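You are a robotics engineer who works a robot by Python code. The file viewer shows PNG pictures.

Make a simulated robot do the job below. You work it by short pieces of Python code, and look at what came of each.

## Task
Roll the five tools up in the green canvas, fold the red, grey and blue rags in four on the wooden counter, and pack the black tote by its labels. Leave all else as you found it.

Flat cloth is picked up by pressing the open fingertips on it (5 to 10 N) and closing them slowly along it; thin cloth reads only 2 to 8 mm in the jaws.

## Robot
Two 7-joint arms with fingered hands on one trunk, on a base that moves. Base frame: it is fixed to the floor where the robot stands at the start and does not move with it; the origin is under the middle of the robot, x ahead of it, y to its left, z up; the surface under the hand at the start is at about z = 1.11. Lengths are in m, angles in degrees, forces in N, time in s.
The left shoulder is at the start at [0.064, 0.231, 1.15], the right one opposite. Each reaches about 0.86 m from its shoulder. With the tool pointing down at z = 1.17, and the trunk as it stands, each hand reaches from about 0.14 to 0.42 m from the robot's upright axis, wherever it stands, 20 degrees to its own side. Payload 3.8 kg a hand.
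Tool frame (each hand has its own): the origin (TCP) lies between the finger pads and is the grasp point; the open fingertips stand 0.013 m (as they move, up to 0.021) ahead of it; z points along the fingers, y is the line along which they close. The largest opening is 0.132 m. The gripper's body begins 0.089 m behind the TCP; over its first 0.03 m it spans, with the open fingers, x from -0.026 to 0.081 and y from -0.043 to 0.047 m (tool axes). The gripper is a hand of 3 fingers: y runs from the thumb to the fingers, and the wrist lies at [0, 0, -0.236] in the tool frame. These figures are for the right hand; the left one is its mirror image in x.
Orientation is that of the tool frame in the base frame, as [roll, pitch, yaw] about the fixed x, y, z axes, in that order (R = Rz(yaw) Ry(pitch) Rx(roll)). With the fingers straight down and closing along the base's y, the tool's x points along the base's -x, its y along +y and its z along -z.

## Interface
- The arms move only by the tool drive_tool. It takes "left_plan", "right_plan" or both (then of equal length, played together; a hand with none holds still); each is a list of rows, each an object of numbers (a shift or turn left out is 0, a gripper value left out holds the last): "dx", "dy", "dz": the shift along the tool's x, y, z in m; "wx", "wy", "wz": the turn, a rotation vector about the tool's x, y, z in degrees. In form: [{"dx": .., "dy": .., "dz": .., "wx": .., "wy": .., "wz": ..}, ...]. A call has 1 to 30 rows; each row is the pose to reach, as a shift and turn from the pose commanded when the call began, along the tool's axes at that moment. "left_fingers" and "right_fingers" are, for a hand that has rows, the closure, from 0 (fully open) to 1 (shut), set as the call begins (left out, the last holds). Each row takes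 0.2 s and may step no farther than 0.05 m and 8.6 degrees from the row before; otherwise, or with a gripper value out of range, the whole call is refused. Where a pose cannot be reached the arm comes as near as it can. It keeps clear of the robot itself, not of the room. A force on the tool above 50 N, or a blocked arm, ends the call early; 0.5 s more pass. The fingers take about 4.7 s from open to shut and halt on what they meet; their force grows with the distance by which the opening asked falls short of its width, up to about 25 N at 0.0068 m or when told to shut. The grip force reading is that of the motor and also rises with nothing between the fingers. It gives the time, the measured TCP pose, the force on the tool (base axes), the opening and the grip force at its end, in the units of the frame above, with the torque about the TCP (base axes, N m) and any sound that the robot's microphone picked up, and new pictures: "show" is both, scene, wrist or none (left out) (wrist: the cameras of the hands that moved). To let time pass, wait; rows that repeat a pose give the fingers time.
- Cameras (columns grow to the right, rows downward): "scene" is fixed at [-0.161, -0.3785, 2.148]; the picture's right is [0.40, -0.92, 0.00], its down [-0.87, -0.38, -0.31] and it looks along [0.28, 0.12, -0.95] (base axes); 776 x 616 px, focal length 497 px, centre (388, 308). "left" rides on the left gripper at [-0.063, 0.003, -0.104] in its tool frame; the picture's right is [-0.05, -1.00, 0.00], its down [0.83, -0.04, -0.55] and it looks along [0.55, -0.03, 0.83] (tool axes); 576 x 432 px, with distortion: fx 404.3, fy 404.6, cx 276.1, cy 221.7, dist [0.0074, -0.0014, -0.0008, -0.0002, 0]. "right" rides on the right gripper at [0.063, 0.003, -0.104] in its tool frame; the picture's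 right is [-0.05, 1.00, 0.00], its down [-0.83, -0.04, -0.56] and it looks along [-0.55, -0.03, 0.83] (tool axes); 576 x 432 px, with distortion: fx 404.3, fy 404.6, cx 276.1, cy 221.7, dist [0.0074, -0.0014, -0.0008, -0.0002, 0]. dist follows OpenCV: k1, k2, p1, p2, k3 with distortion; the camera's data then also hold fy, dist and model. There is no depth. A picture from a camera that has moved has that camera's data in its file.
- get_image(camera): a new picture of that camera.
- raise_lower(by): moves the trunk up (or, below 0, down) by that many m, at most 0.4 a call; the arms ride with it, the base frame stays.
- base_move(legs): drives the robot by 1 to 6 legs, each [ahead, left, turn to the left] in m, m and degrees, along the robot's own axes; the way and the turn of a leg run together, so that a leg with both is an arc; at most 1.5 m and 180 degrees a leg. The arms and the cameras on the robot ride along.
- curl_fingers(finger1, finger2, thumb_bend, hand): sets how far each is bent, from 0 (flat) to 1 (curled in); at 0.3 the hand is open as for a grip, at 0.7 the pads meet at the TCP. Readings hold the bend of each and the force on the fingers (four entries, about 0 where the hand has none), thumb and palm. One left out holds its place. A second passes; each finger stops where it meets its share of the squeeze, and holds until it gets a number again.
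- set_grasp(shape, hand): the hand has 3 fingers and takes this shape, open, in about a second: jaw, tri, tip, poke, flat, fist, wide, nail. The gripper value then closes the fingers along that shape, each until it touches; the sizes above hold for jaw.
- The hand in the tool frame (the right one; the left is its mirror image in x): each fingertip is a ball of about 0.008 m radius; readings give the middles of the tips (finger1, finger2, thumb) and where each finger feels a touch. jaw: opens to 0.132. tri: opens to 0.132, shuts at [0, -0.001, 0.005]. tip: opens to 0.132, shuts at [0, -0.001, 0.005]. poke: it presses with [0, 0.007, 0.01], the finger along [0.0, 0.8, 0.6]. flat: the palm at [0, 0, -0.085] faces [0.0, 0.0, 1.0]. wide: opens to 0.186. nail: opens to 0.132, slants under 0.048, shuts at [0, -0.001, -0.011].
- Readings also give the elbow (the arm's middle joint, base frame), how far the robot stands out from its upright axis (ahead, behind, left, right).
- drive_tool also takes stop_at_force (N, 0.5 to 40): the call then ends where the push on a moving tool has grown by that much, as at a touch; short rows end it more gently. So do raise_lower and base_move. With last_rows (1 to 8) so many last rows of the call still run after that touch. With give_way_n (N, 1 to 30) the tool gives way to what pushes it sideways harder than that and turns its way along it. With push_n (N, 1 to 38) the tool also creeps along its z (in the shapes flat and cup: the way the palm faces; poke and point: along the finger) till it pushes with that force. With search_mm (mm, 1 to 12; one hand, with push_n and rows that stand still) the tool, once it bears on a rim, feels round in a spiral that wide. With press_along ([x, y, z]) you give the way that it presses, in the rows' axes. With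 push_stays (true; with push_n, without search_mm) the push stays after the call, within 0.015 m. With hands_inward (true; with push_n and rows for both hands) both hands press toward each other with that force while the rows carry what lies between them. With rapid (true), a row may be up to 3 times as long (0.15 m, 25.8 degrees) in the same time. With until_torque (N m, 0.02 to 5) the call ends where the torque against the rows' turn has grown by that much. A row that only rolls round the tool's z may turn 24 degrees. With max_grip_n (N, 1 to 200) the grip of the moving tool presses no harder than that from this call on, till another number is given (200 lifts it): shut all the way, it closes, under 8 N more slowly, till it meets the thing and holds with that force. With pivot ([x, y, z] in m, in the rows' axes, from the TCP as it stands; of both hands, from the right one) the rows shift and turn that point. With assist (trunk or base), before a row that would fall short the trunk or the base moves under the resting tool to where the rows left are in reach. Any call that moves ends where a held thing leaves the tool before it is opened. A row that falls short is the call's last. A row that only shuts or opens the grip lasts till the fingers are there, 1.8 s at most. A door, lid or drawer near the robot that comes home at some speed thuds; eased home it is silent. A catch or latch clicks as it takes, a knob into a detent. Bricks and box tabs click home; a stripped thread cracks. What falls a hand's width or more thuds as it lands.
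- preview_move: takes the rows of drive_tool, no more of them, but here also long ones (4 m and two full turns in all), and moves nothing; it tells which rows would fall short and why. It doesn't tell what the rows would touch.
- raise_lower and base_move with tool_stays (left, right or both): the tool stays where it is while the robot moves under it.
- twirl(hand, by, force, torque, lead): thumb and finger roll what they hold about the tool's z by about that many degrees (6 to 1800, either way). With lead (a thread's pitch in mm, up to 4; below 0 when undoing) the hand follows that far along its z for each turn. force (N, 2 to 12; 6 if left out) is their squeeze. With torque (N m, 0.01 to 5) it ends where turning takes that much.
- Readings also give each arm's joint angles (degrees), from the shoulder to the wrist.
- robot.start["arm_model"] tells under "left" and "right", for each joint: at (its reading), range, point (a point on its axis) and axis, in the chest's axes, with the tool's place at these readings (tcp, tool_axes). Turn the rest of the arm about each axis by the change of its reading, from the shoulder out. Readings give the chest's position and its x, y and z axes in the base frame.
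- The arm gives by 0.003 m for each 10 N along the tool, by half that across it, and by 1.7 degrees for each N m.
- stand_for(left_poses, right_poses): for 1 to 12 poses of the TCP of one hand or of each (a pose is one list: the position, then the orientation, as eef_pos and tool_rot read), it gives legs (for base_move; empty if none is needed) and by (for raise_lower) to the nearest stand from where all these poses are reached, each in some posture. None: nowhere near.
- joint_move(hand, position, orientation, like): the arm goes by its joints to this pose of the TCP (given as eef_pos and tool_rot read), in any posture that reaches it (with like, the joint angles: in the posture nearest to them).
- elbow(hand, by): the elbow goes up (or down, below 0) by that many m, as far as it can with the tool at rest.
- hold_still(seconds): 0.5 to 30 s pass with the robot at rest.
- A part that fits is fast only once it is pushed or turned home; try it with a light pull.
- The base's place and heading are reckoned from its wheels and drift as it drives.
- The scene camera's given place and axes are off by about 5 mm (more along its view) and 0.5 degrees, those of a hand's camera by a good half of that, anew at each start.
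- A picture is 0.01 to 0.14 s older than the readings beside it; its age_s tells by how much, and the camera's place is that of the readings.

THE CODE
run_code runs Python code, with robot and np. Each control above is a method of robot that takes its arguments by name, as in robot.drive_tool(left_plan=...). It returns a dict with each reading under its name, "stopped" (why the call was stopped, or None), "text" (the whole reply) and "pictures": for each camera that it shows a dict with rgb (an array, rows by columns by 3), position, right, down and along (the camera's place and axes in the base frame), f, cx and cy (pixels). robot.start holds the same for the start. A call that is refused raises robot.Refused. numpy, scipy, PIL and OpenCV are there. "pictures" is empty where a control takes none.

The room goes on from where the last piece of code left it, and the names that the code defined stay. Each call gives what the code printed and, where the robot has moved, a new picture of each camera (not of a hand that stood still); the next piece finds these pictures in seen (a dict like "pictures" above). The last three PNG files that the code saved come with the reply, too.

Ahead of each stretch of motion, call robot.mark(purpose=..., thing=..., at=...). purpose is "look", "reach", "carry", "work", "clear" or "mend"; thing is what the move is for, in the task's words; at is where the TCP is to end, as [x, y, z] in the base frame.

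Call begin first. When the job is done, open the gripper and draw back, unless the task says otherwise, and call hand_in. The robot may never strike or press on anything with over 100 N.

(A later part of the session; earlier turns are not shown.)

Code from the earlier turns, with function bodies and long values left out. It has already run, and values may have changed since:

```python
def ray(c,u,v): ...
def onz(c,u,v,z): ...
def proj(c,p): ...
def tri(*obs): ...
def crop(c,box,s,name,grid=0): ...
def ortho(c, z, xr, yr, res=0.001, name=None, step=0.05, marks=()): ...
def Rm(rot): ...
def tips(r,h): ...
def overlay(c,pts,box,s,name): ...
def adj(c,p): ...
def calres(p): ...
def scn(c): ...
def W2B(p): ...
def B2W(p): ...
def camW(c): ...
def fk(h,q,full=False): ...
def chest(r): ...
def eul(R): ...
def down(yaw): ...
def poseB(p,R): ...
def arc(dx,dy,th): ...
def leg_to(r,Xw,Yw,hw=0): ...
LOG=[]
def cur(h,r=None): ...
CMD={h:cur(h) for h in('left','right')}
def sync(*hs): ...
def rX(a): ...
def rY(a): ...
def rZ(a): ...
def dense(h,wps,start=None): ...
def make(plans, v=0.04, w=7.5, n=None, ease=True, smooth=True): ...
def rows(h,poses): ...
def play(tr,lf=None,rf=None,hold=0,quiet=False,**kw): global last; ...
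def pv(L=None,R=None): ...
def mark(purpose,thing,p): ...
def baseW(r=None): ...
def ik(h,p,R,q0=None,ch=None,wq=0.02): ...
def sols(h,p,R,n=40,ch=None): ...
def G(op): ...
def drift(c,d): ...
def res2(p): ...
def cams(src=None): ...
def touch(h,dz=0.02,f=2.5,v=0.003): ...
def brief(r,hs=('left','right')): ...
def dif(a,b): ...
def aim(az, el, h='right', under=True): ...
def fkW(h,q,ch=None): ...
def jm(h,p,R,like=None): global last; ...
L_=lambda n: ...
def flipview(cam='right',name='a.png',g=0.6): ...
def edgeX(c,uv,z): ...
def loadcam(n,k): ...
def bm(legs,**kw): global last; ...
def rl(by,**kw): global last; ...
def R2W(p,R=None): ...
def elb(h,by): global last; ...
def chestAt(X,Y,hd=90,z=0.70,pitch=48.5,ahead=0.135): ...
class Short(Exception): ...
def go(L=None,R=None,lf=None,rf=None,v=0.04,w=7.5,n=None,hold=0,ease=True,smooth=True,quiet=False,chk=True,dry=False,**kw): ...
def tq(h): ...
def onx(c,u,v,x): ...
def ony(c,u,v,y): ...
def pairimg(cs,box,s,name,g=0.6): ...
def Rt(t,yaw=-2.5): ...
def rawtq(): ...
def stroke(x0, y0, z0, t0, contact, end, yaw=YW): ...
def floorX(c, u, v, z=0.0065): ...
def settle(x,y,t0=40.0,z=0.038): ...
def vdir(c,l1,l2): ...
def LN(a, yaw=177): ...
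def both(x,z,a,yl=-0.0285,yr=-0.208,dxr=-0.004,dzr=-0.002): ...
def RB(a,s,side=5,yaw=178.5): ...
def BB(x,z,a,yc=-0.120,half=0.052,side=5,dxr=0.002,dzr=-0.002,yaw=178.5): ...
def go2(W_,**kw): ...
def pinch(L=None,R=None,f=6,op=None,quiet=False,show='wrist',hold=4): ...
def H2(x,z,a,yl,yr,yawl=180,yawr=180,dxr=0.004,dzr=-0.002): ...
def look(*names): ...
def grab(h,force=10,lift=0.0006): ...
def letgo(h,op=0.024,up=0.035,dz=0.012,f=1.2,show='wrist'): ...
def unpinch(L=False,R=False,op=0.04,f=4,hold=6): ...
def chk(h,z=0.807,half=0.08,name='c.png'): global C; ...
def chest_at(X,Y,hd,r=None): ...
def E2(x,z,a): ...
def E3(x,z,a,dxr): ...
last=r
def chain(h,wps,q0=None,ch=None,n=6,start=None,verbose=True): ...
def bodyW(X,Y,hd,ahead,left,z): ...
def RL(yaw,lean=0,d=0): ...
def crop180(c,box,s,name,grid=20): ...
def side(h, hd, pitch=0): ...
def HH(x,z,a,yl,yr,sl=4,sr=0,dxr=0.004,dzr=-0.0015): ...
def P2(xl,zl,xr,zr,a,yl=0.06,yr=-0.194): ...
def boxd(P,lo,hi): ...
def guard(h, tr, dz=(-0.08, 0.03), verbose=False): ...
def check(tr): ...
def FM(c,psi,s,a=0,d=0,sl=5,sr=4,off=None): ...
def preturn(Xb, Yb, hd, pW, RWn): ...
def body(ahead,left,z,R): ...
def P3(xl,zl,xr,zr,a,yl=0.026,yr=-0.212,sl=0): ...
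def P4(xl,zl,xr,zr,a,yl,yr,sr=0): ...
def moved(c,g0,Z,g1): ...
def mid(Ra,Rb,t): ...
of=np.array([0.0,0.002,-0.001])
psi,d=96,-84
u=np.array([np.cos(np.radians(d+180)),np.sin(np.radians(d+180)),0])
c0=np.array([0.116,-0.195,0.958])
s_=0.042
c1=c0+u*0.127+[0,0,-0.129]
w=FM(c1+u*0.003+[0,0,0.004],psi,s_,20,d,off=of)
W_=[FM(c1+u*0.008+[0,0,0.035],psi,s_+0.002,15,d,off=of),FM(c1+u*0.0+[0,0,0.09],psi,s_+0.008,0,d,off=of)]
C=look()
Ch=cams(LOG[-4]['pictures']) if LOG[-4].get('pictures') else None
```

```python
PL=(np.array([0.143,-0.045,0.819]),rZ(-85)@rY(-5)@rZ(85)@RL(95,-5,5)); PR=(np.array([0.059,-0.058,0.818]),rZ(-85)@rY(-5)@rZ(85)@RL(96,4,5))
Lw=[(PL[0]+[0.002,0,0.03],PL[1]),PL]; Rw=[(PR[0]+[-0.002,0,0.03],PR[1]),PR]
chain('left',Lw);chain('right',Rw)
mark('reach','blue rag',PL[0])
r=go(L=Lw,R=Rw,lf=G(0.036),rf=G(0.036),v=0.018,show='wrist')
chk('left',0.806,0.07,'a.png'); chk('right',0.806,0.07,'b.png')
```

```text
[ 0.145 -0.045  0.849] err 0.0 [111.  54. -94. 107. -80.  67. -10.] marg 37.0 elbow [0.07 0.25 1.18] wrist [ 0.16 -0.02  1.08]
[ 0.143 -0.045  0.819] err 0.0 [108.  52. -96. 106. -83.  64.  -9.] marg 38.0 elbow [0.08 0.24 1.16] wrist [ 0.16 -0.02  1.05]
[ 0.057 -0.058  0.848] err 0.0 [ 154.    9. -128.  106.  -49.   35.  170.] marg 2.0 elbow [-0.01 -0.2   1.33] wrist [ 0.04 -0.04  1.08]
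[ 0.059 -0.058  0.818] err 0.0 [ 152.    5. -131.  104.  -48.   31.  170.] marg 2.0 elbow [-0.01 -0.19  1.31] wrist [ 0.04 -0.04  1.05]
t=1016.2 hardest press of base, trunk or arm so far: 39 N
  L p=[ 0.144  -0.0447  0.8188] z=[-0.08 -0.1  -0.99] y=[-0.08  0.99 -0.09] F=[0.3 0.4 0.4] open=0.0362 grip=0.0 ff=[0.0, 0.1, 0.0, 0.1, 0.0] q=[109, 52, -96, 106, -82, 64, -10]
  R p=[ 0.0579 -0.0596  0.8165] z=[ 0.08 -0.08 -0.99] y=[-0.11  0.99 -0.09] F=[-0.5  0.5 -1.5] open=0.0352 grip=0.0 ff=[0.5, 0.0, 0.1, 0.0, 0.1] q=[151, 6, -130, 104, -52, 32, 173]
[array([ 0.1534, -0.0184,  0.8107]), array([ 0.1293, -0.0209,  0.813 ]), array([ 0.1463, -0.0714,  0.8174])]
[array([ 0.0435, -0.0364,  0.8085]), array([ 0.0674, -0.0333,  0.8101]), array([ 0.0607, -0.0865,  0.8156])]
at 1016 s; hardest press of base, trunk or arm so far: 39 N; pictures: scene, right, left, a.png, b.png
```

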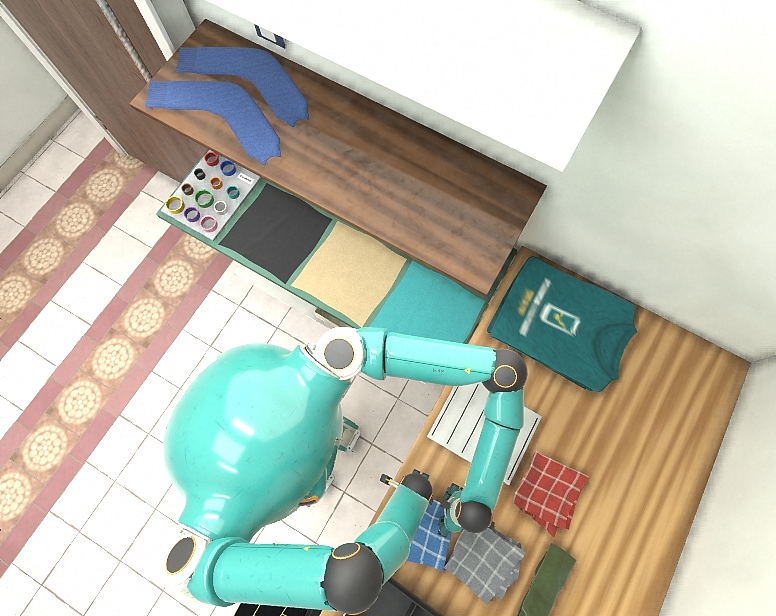

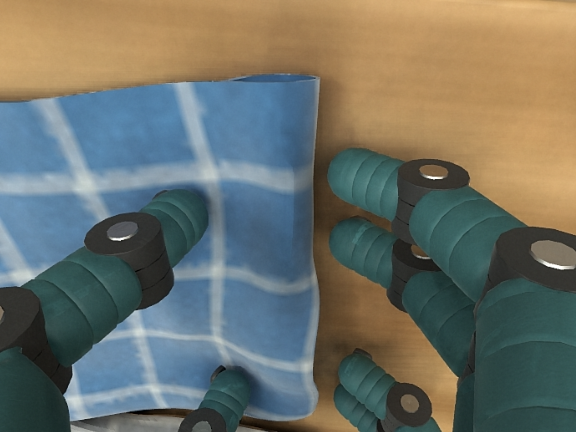

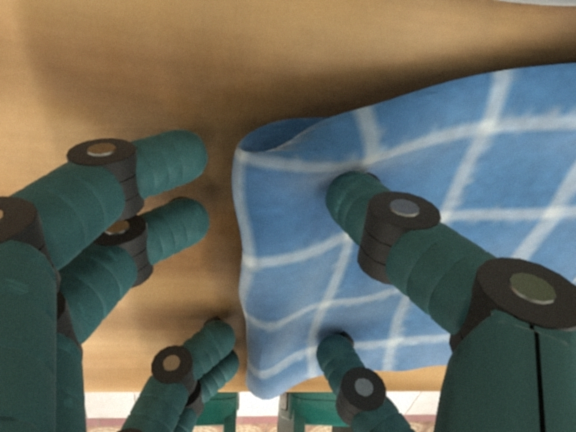

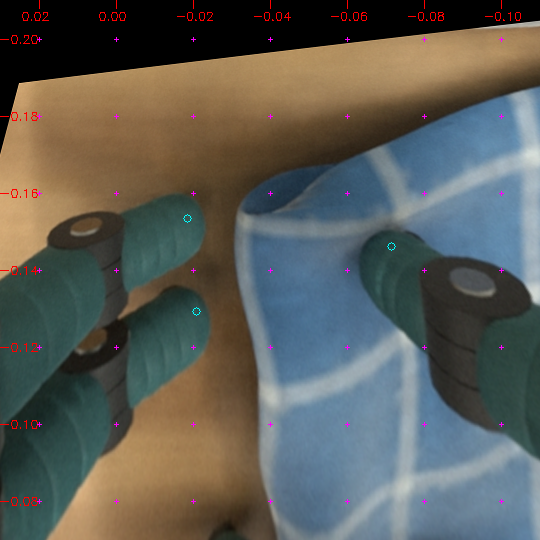

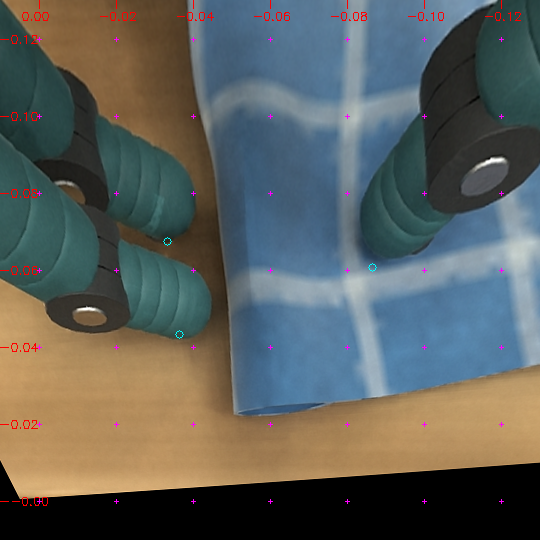

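```python
mark('carry','blue rag',[0.143,-0.045,0.85])
PL=(np.array([0.142,-0.044,0.817]),rZ(-85)@rY(-2.5)@rZ(85)@RL(95,-4,5)); PR=(np.array([0.059,-0.058,0.8165]),rZ(-85)@rY(-2)@rZ(85)@RL(97,3,5))
r=go(L=[PL],R=[PR],n=1,quiet=True)
r=pinch(True,True,f=7,hold=5)
print(r['left_fingertips'],r['right_fingertips'])
C=look('left','right')
crop(C['left'],(150,70,400,432),2.5,'a.png',20);crop(C['right'],(150,40,400,432),2.5,'b.png',20)
```

```text
pressed {'left': np.float64(0.8143), 'right': np.float64(0.8138)} {'left': 9.3, 'right': 8.0}
t=1022.5 hardest press of base, trunk or arm so far: 39 N
  L p=[ 0.1425 -0.0442  0.8141] z=[-0.06 -0.05 -1.  ] y=[-0.09  1.   -0.05] F=[-0.2  1.4  6.5] open=0.0000 grip=25.1 ff=[0.9, 0.1, 0.0, 0.0, 0.0] q=[109, 51, -97, 106, -84, 65, -7]
  R p=[ 0.0583 -0.0602  0.8132] z=[ 0.06 -0.04 -1.  ] y=[-0.12  0.99 -0.05] F=[-0.3 -0.1  6.8] open=0.0055 grip=25.3 ff=[0.0, 0.0, 0.1, 0.0, 0.0] q=[150, 8, -131, 105, -53, 30, 171]
[[-0.012, 0.0039, 0.0045], [0.0118, 0.0024, 0.0055], [0.0002, -0.0141, 0.0031]] [[0.0119, 0.001, 0.004], [-0.0117, 0.0008, 0.0046], [0.0006, -0.0155, 0.0034]]
at 1023 s; hardest press of base, trunk or arm so far: 39 N; pictures: scene, right, left, a.png, b.png
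```

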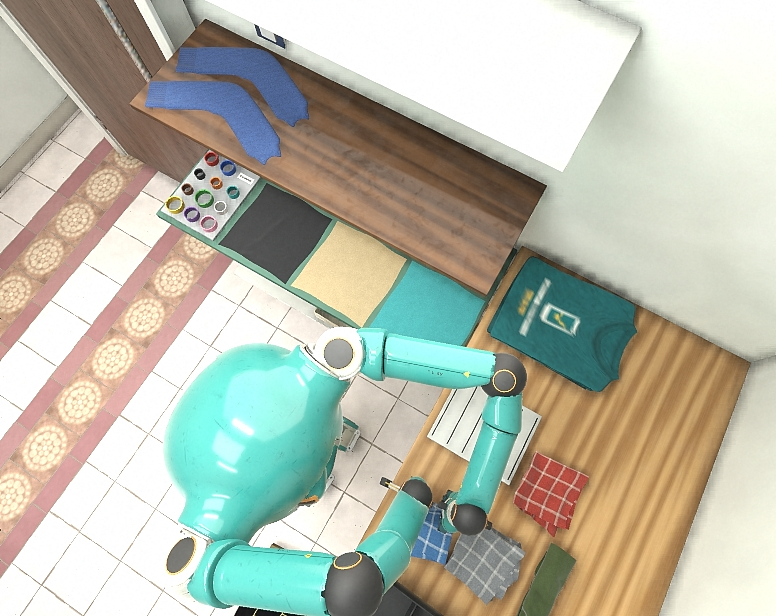

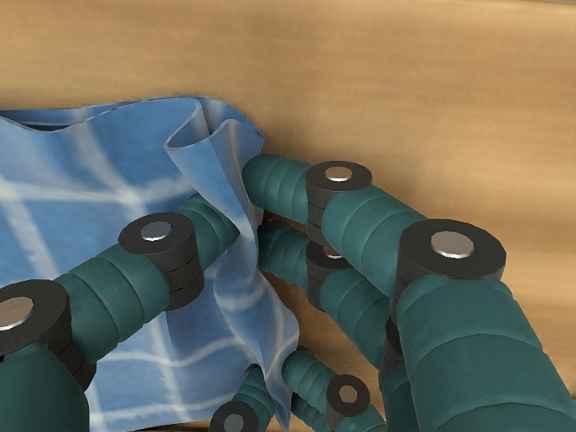

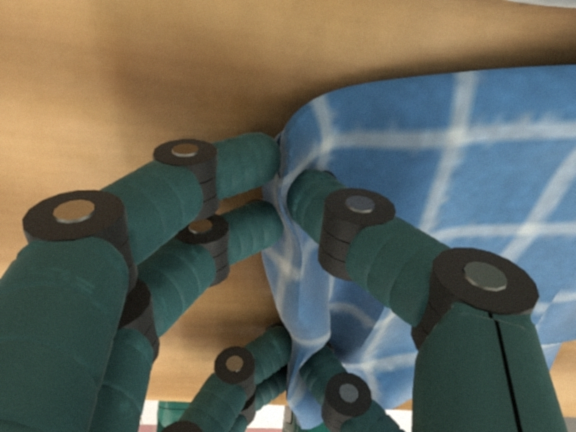

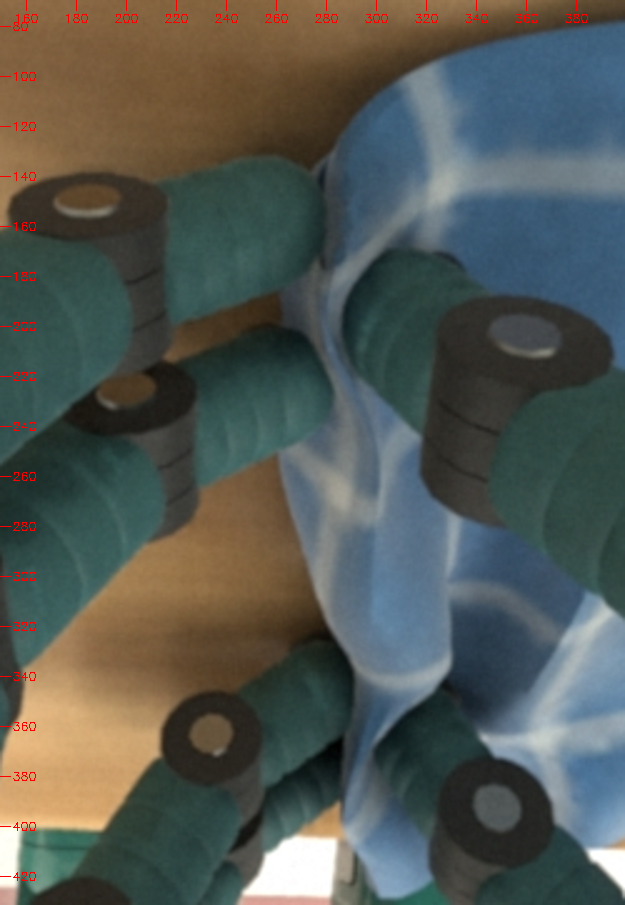

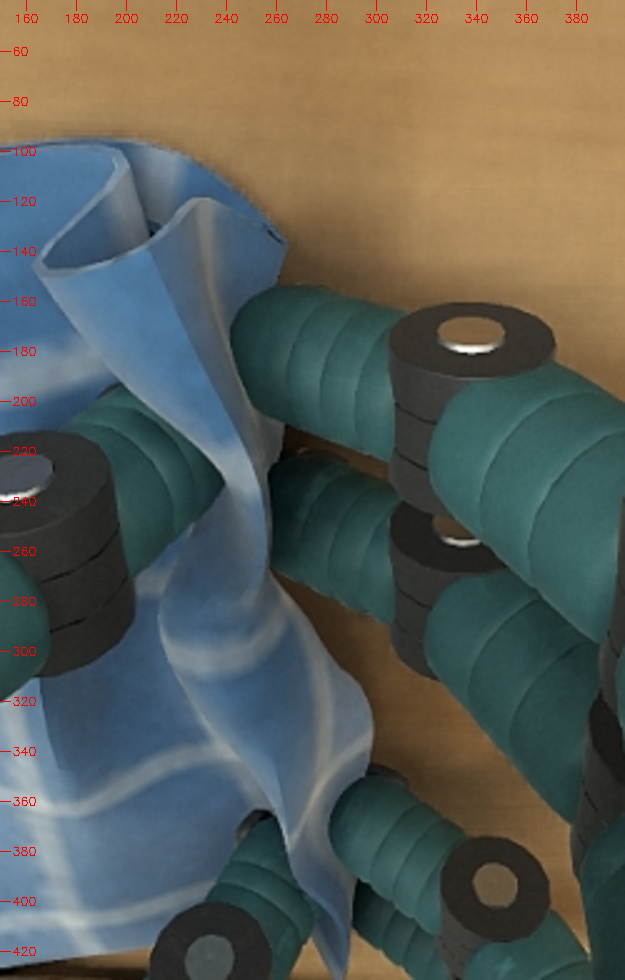

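```python
r=go(L=[(CMD['left'][0]*[1,1,0]+[0,-0.01,0.848],CMD['left'][1])],R=[(CMD['right'][0]*[1,1,0]+[0.001,-0.01,0.847],CMD['right'][1])],v=0.01,show='wrist')
print(r['left_fingertips'],r['right_fingertips'])
C=look('left','right')
crop(C['left'],(150,40,450,400),2.5,'a.png',20);crop(C['right'],(40,20,340,300),3,'b.png',20)
```

```text
t=1024.0 hardest press of base, trunk or arm so far: 39 N
  L p=[ 0.1433 -0.054   0.8466] z=[-0.06 -0.05 -1.  ] y=[-0.09  1.   -0.05] F=[0.3 0.2 0.3] open=0.0000 grip=25.0 ff=[0.0, 0.0, 0.0, 0.0, 0.0] q=[112, 51, -95, 106, -81, 68, -7]
  R p=[ 0.0591 -0.0698  0.8456] z=[ 0.05 -0.04 -1.  ] y=[-0.12  0.99 -0.04] F=[-0.5  0.6 -2. ] open=0.0055 grip=25.1 ff=[0.1, 0.0, 0.0, 0.1, 0.0] q=[153, 13, -129, 108, -51, 32, 169]
[[-0.012, 0.0039, 0.0045], [0.0118, 0.0024, 0.0055], [0.0002, -0.0141, 0.0031]] [[0.0119, 0.001, 0.004], [-0.0117, 0.0008, 0.0046], [0.0006, -0.0155, 0.0034]]
at 1024 s; hardest press of base, trunk or arm so far: 39 N; pictures: scene, right, left, a.png, b.png
```

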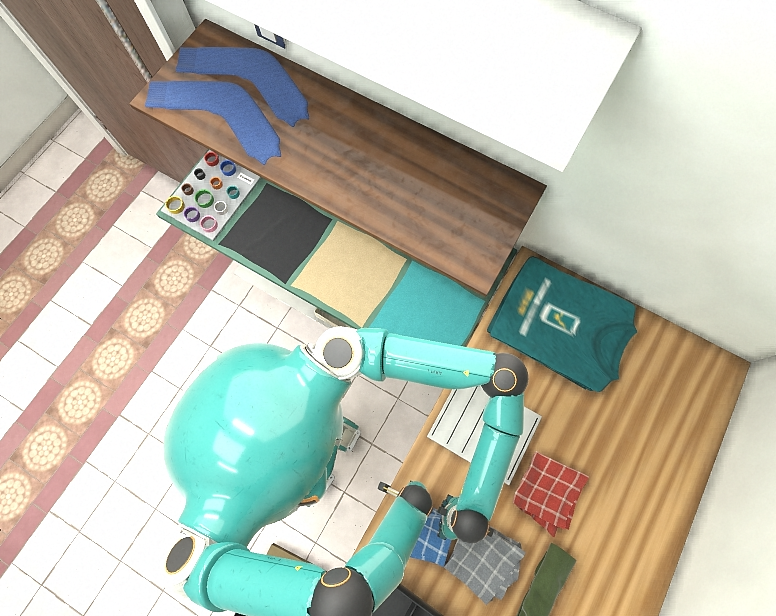

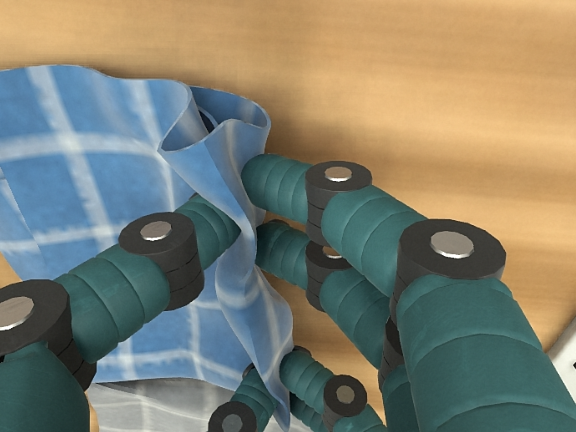

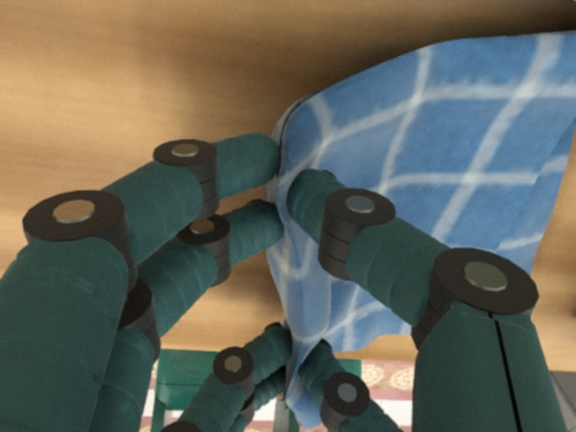

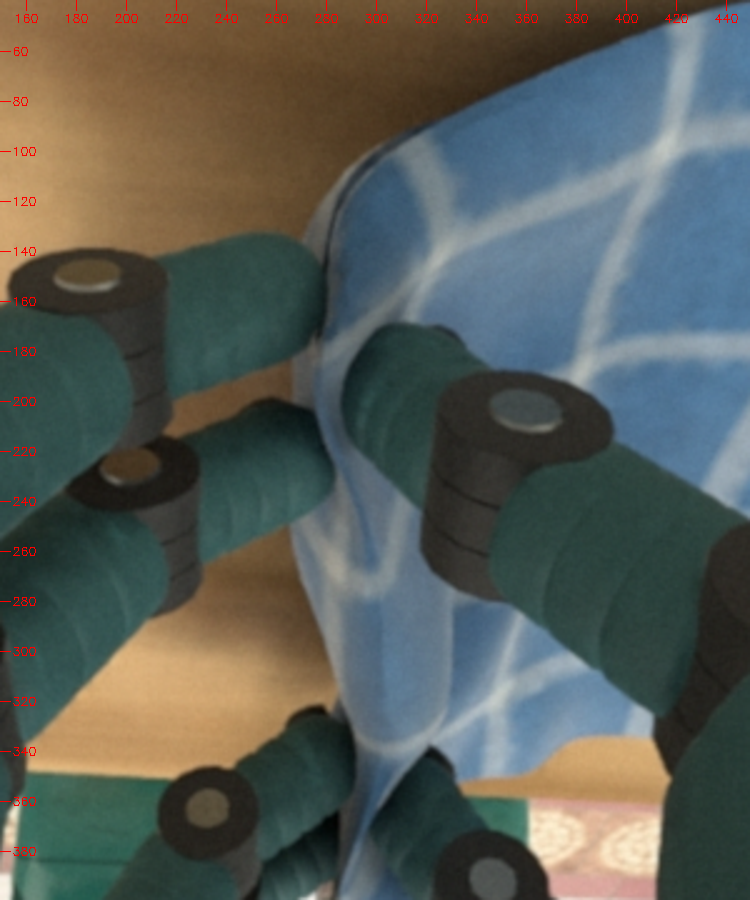

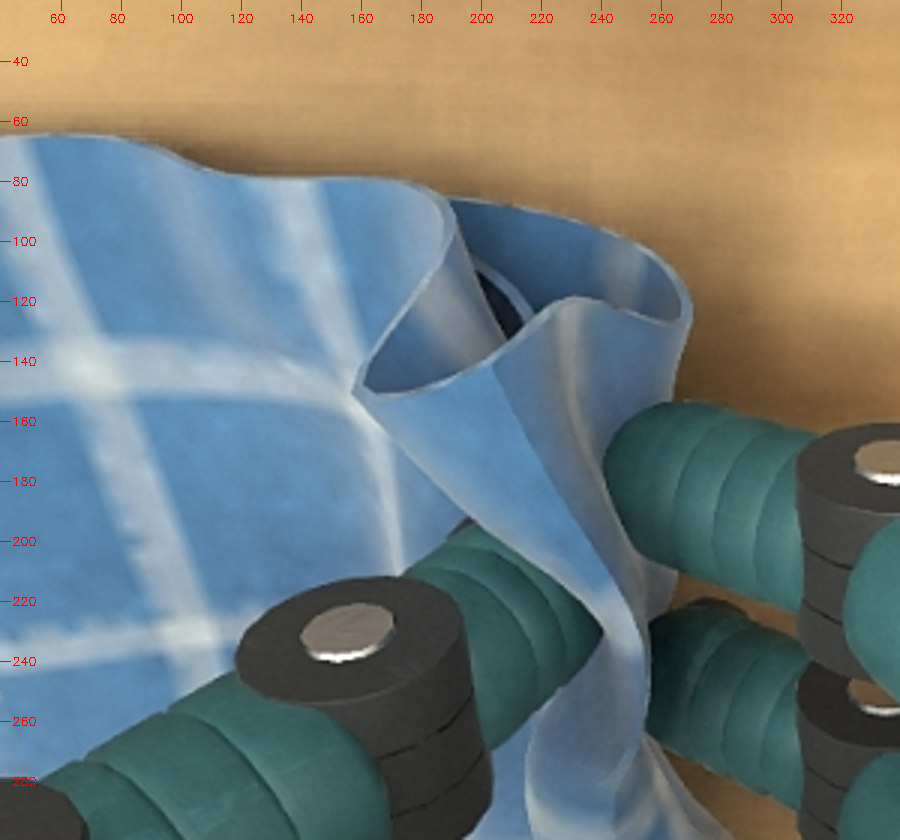

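```python
def rigid(c1,dpsi=0,a=0,d=0,base=None):
    # move the present two-hand formation rigidly: centre to c1, turn dpsi about z, lean a toward d
    (p,Ra),(q,Rb)=base or (CMD['left'],CMD['right']); c=(p+q)/2; T=rZ(d)@rY(-a)@rZ(-d)@rZ(dpsi); c1=np.array(c1,float)
    return (c1+T@(p-c),T@Ra),(c1+T@(q-c),T@Rb)
B0=(CMD['left'],CMD['right']); print((B0[0][0]+B0[1][0])/2, np.degrees(np.arctan2(*(B0[0][0]-B0[1][0])[[1,0]])))
W_=[rigid([0.108,-0.11,0.91]),rigid([0.12,-0.14,0.97],2),rigid([0.135,-0.15,1.04],4)]
chain('left',[w[0] for w in W_]);chain('right',[w[1] for w in W_])
mark('carry','blue rag',W_[-1][0][0])
r=go2(W_,v=0.025,hold=2,show='wrist')
C=look('left','right')
crop(C['left'],(180,0,400,260),3.5,'a.png',20);crop(C['right'],(140,0,360,260),3.5,'b.png',20)
```

```text
[ 0.1009 -0.0623  0.8475] 10.917648621401558
[ 0.149 -0.102  0.911] err 0.0 [118.  45. -91. 100. -74.  74.  -6.] marg 41.0 elbow [0.09 0.19 1.21] wrist [ 0.17 -0.09  1.15]
[ 0.161 -0.131  0.97 ] err 0.0 [124.  42. -87.  92. -68.  80.  -7.] marg 35.0 elbow [0.08 0.16 1.24] wrist [ 0.18 -0.12  1.21]
[ 0.176 -0.139  1.041] err 0.0 [129.  40. -84.  83. -63.  88.  -9.] marg 27.0 elbow [0.07 0.15 1.27] wrist [ 0.19 -0.13  1.28]
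[ 0.067 -0.118  0.91 ] err 0.0 [ 158.   27. -129.  116.  -50.   37.  162.] marg 10.0 elbow [-0.02 -0.29  1.37] wrist [ 0.05 -0.11  1.15]
[ 0.079 -0.149  0.97 ] err 0.0 [ 161.   38. -128.  117.  -47.   47.  153.] marg 9.0 elbow [-0.04 -0.35  1.4 ] wrist [ 0.07 -0.14  1.21]
[ 0.094 -0.161  1.04 ] err 0.0 [ 165.   44. -124.  111.  -43.   59.  144.] marg 5.0 elbow [-0.06 -0.38  1.41] wrist [ 0.08 -0.15  1.28]
t=1026.7 hardest press of base, trunk or arm so far: 39 N
  L p=[ 0.1769 -0.1387  1.0396] z=[-0.06 -0.05 -1.  ] y=[-0.16  0.99 -0.04] F=[0.4 0.1 0.2] open=0.0000 grip=24.5 ff=[0.0, 0.0, 0.0, 0.0, 0.1] q=[129, 40, -84, 83, -63, 88, -9]
  R p=[ 0.0939 -0.1606  1.0381] z=[ 0.06 -0.03 -1.  ] y=[-0.19  0.98 -0.04] F=[-0.3  1.  -2.2] open=0.0053 grip=25.7 ff=[0.0, 0.0, 0.1, 0.1, 0.0] q=[158, 48, -115, 112, -50, 64, 151]
at 1028 s; hardest press of base, trunk or arm so far: 39 N; pictures: scene, right, left, a.png, b.png
```

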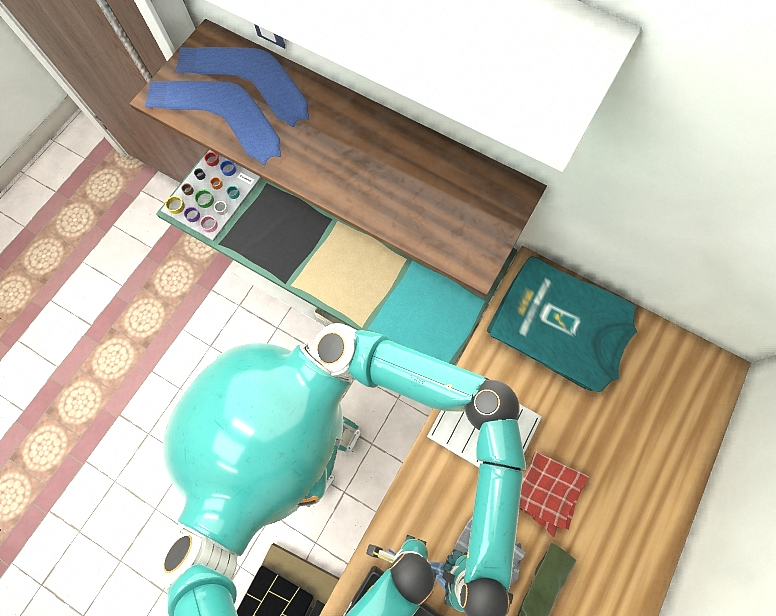

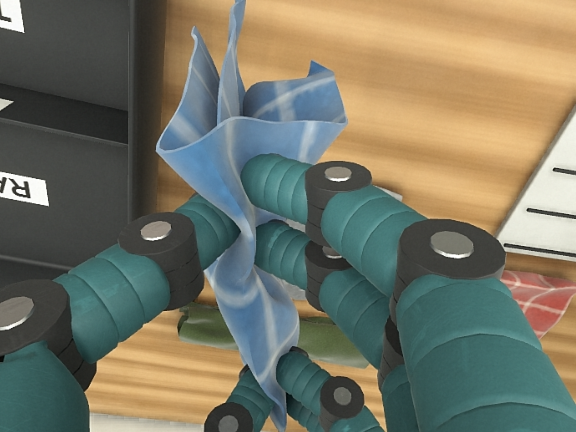

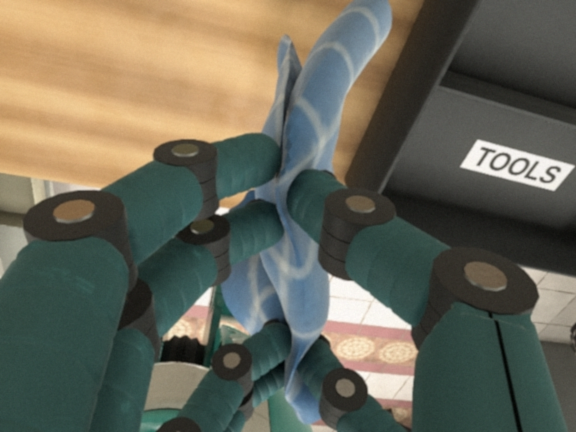

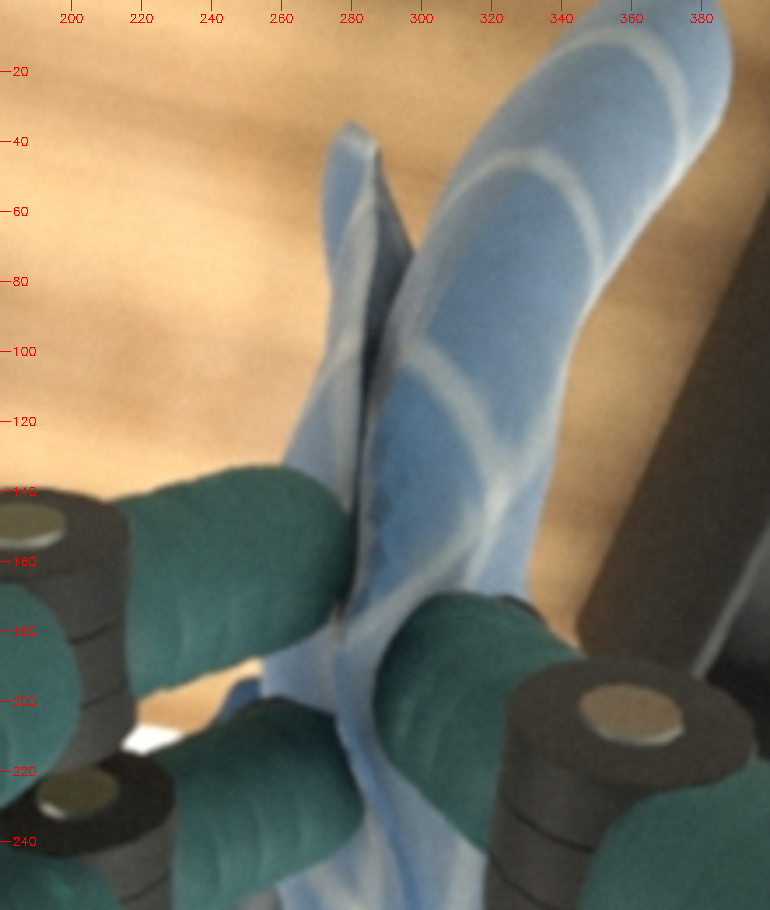

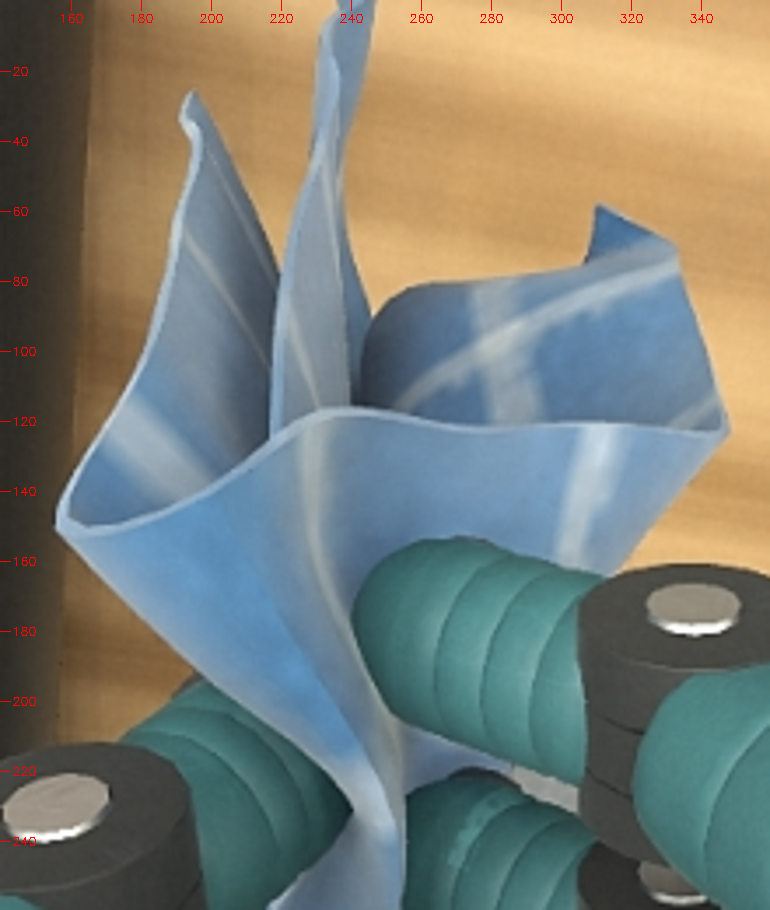

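```python
leg=leg_to(last,-0.245,-0.125,-40); print(leg)
mark('carry','blue rag',[0.12,-0.41,1.04])
r=bm([leg])
C=look()
print(cur('left')[0],cur('right')[0])
```

```text
[0.0639101261472654, 0.0018538899852477333, -37.36927540719964]
t=1030.6 hardest press of base, trunk or arm so far: 39 N
  L p=[ 0.111  -0.4495  1.0387] z=[-0.08 -0.   -1.  ] y=[ 0.49  0.87 -0.04] F=[ 0.5 -0.1  0.1] open=0.0000 grip=24.6 ff=[0.0, 0.1, 0.1, 0.0, 0.2] q=[129, 40, -84, 83, -63, 88, -9]
  R p=[ 0.0325 -0.4152  1.0375] z=[ 0.03 -0.06 -1.  ] y=[ 0.46  0.89 -0.04] F=[ 0.4  0.4 -1.8] open=0.0053 grip=24.9 ff=[0.1, 0.0, 0.0, 0.0, 0.0] q=[158, 48, -115, 112, -50, 64, 151]
base (array([-0.2432, -0.1276]), np.float64(-40.63072459280038)) elbows [ 0.21 -0.16  1.26] [-0.22 -0.53  1.39] [0.57, 0.28, 0.34, 0.36]
[ 0.111  -0.4495  1.0387] [ 0.0325 -0.4152  1.0375]
at 1032 s; hardest press of base, trunk or arm so far: 39 N; pictures: scene, right, left
```

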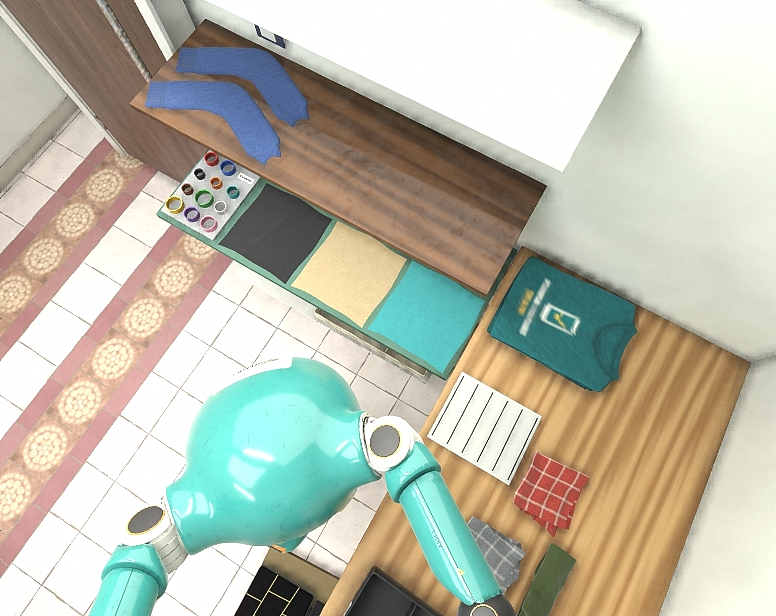

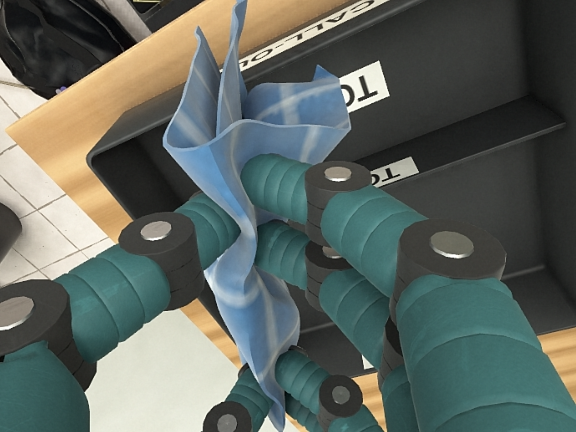

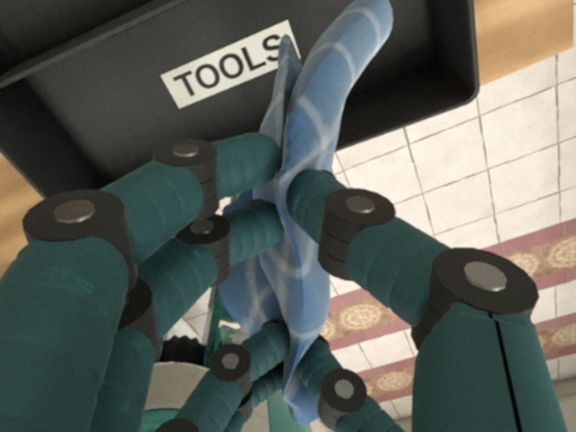

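```python
TOTE=[(0.052,-0.25),(0.023,-0.565),(0.35,-0.599),(0.381,-0.277),(0.172,-0.26),(0.144,-0.573)]
ortho(C['left'],0.878,(-0.05,0.42),(-0.65,-0.2),0.0006,'a.png',step=0.05,marks=TOTE)
ortho(C['right'],0.878,(-0.05,0.42),(-0.65,-0.2),0.0006,'b.png',step=0.05,marks=TOTE)
ortho(C['scene'],0.878,(-0.05,0.42),(-0.45,0.0),0.0006,'c.png',step=0.05,marks=TOTE)
```

```text
at 1032 s; hardest press of base, trunk or arm so far: 39 N; pictures: a.png, b.png, c.png
```

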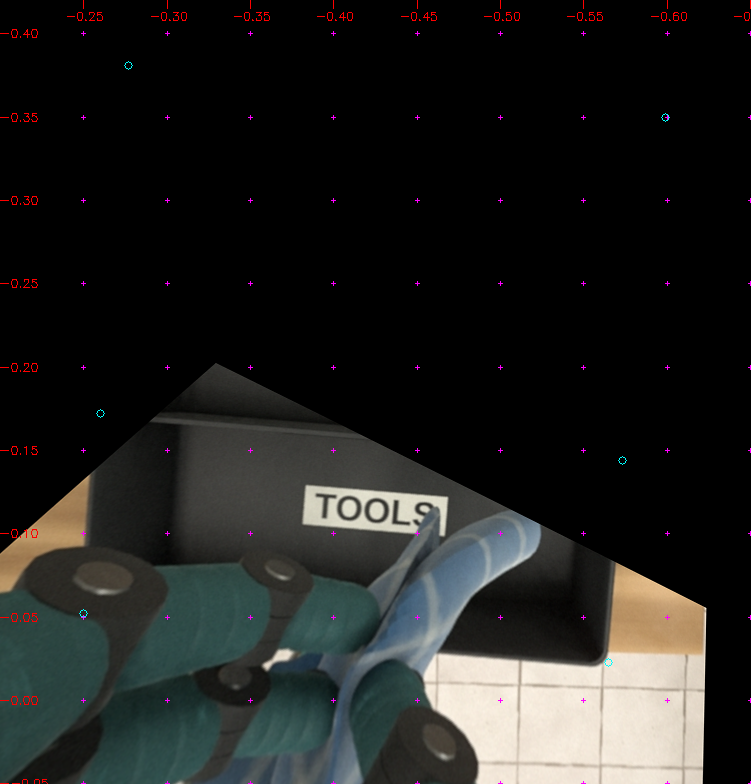

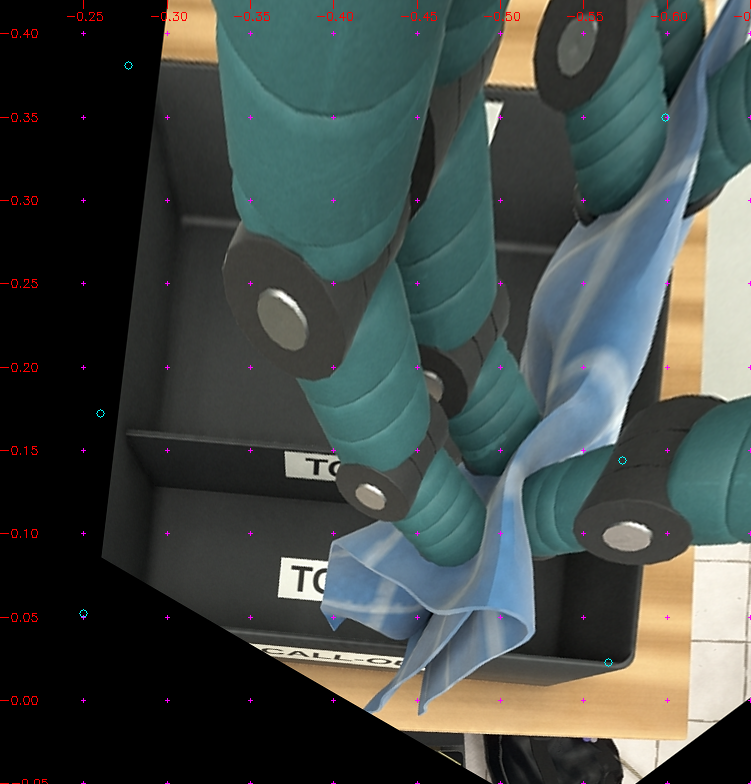

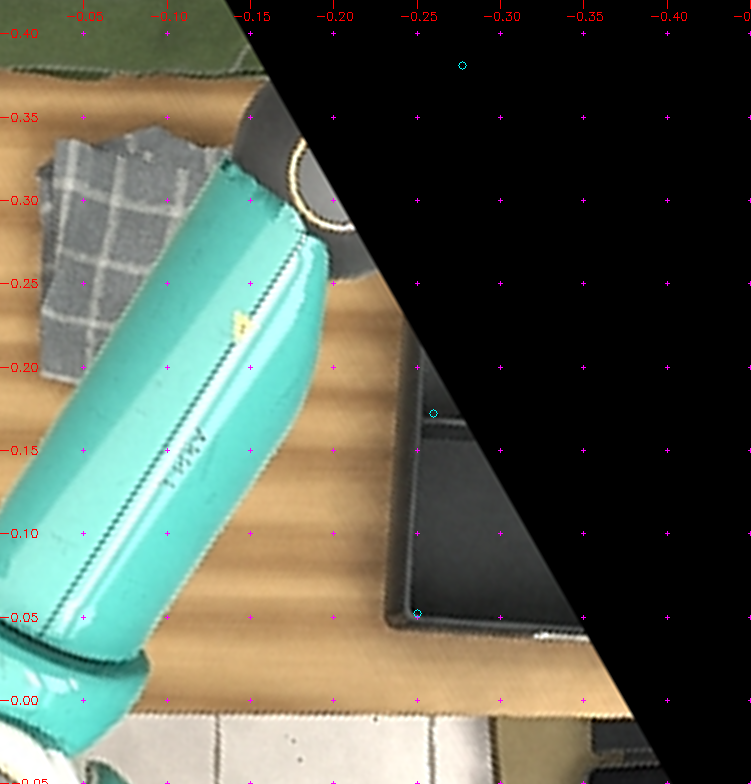

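```python
def fdir():
    d_=CMD['left'][0]-CMD['right'][0]; return np.degrees(np.arctan2(d_[1],d_[0]))
print(fdir())
W_=[rigid([0.257,-0.485,1.03],-5-fdir(),8,-95)]
chain('left',[w[0] for w in W_]);chain('right',[w[1] for w in W_])
mark('carry','blue rag',W_[-1][0][0])
r=go2(W_,v=0.025,hold=3,show='wrist')
C=look('left','right')
ortho(C['left'],0.878,(0.1,0.42),(-0.65,-0.24),0.0006,'a.png',step=0.05,marks=TOTE)
ortho(C['right'],0.878,(0.1,0.42),(-0.65,-0.24),0.0006,'b.png',step=0.05,marks=TOTE)
```

```text
-23.597910666960363
[ 0.3   -0.489  1.031] err 0.0 [122.  38. -86.  46. -66.  87. -26.] marg 28.0 elbow [ 0.22 -0.17  1.23] wrist [ 0.32 -0.45  1.26]
[ 0.214 -0.481  1.029] err 0.0 [ 141.   23. -113.   58.  -55.   80.  112.] marg 29.0 elbow [-0.09 -0.48  1.29] wrist [ 0.21 -0.44  1.26]
t=1035.0 hardest press of base, trunk or arm so far: 39 N
  L p=[ 0.2993 -0.4881  1.0301] z=[-0.08 -0.17 -0.98] y=[ 0.18  0.97 -0.18] F=[ 0.5 -0.   0.1] open=0.0000 grip=25.3 ff=[0.0, 0.1, 0.1, 0.0, 0.0] q=[122, 38, -85, 47, -67, 88, -25]
  R p=[ 0.2134 -0.4809  1.0296] z=[ 0.03 -0.19 -0.98] y=[ 0.15  0.97 -0.18] F=[ 0.   0.6 -2.2] open=0.0053 grip=24.9 ff=[0.0, 0.0, 0.0, 0.0, 0.0] q=[141, 23, -112, 58, -56, 80, 112]
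at 1036 s; hardest press of base, trunk or arm so far: 39 N; pictures: scene, right, left, a.png, b.png
```

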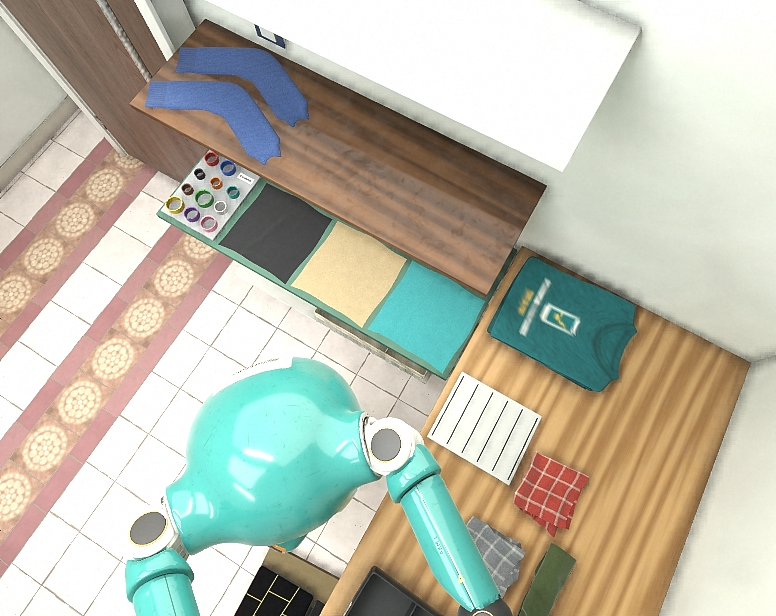

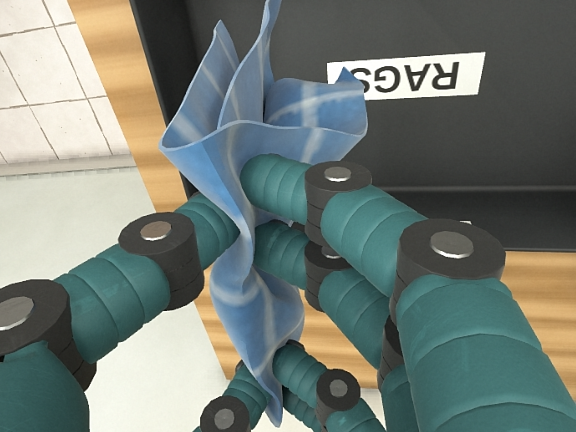

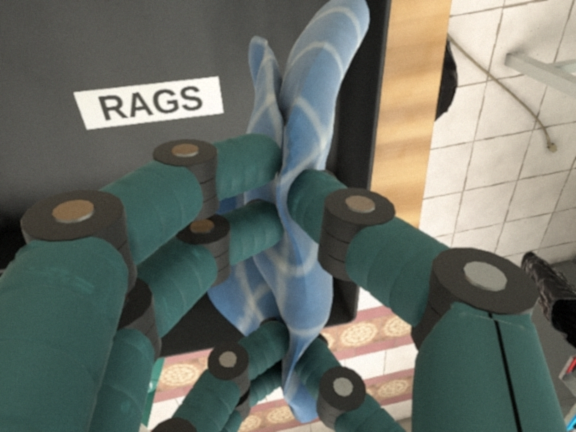

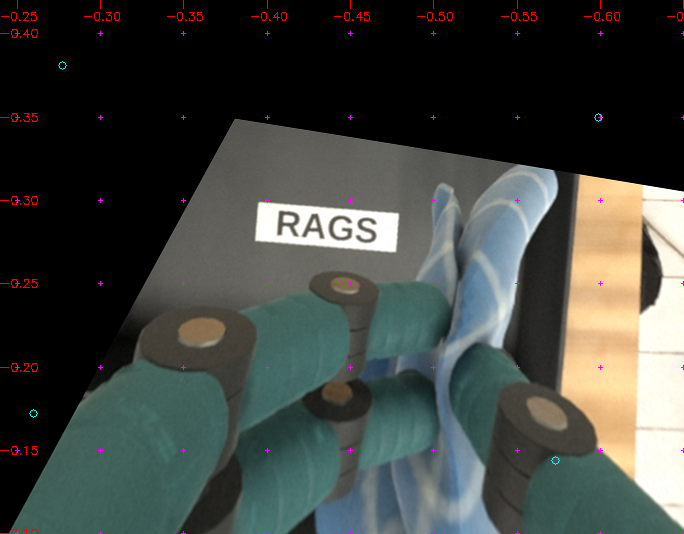

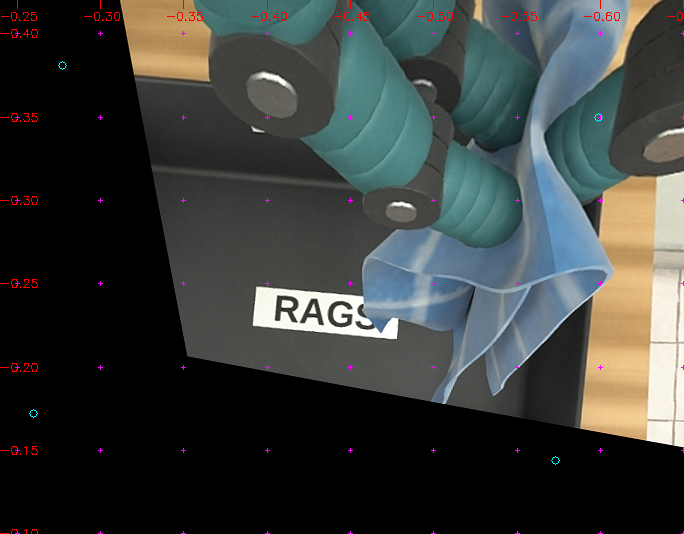

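```python
B1=(CMD['left'],CMD['right'])
ut=np.array([np.sin(np.radians(5)),np.cos(np.radians(5)),0]); cT=np.array([0.256,-0.485,0])
def tp(t,z,a,base=None): return rigid(cT+ut*t+[0,0,z],0,a,-95,base=base or B1)
W_=[tp(-0.005,0.985,2),tp(-0.022,0.958,4),tp(-0.005,0.935,5),tp(0.06,0.888,6),tp(0.125,0.837,6)]
chain('left',[w[0] for w in W_]);chain('right',[w[1] for w in W_])
mark('carry','blue rag',W_[-1][0][0])
r=go2(W_,v=0.017,hold=1,show='wrist',stop_at_force=None) if False else go2(W_,v=0.017,hold=1,show='wrist')
C=look('left','right')
```

```text
[ 0.298 -0.494  0.986] err 0.0 [117.  40. -85.  52. -68.  81. -23.] marg 34.0 elbow [ 0.23 -0.16  1.2 ] wrist [ 0.32 -0.45  1.22]
[ 0.297 -0.511  0.959] err 0.0 [115.  37. -85.  50. -69.  77. -24.] marg 38.0 elbow [ 0.23 -0.17  1.19] wrist [ 0.32 -0.45  1.19]
[ 0.298 -0.494  0.936] err 0.0 [112.  42. -85.  59. -70.  73. -22.] marg 42.0 elbow [ 0.24 -0.15  1.18] wrist [ 0.32 -0.43  1.16]
[ 0.304 -0.429  0.889] err 0.0 [107.  54. -87.  77. -73.  65. -18.] marg 50.0 elbow [ 0.27 -0.08  1.16] wrist [ 0.33 -0.37  1.12]
[ 0.31  -0.364  0.838] err 0.0 [100.  64. -89.  88. -77.  58. -19.] marg 56.0 elbow [ 0.28 -0.02  1.15] wrist [ 0.33 -0.3   1.06]
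[ 0.213 -0.486  0.984] err 0.0 [ 138.   22. -114.   62.  -59.   75.  115.] marg 32.0 elbow [-0.08 -0.48  1.28] wrist [ 0.21 -0.43  1.21]
[ 0.211 -0.503  0.957] err 0.0 [ 136.   22. -116.   63.  -61.   73.  116.] marg 31.0 elbow [-0.08 -0.49  1.27] wrist [ 0.21 -0.44  1.19]
[ 0.213 -0.486  0.934] err 0.0 [ 135.   19. -117.   64.  -62.   71.  120.] marg 30.0 elbow [-0.07 -0.48  1.26] wrist [ 0.21 -0.42  1.16]
[ 0.219 -0.422  0.887] err 0.0 [ 134.   10. -117.   63.  -63.   68.  128.] marg 30.0 elbow [-0.05 -0.44  1.23] wrist [ 0.21 -0.35  1.11]
[ 0.224 -0.357  0.836] err 0.0 [ 131.   -0. -118.   57.  -64.   67.  133.] marg 23.0 elbow [-0.03 -0.39  1.19] wrist [ 0.22 -0.29  1.06]
t=1039.8 hardest press of base, trunk or arm so far: 39 N
  L p=[ 0.3096 -0.3632  0.8375] z=[-0.1  -0.27 -0.96] y=[ 0.18  0.94 -0.28] F=[ 0.4 -0.3  0.2] open=0.0000 grip=24.8 ff=[0.0, 0.0, 0.0, 0.0, 0.0] q=[100, 63, -89, 88, -77, 57, -19]
  R p=[ 0.225  -0.3573  0.8367] z=[ 0.03 -0.29 -0.96] y=[ 0.15  0.95 -0.28] F=[-0.2  1.3 -2. ] open=0.0053 grip=24.8 ff=[0.0, 0.0, 0.0, 0.0, 0.1] q=[130, 0, -117, 57, -65, 67, 134]
at 1040 s; hardest press of base, trunk or arm so far: 39 N; pictures: scene, right, left
```

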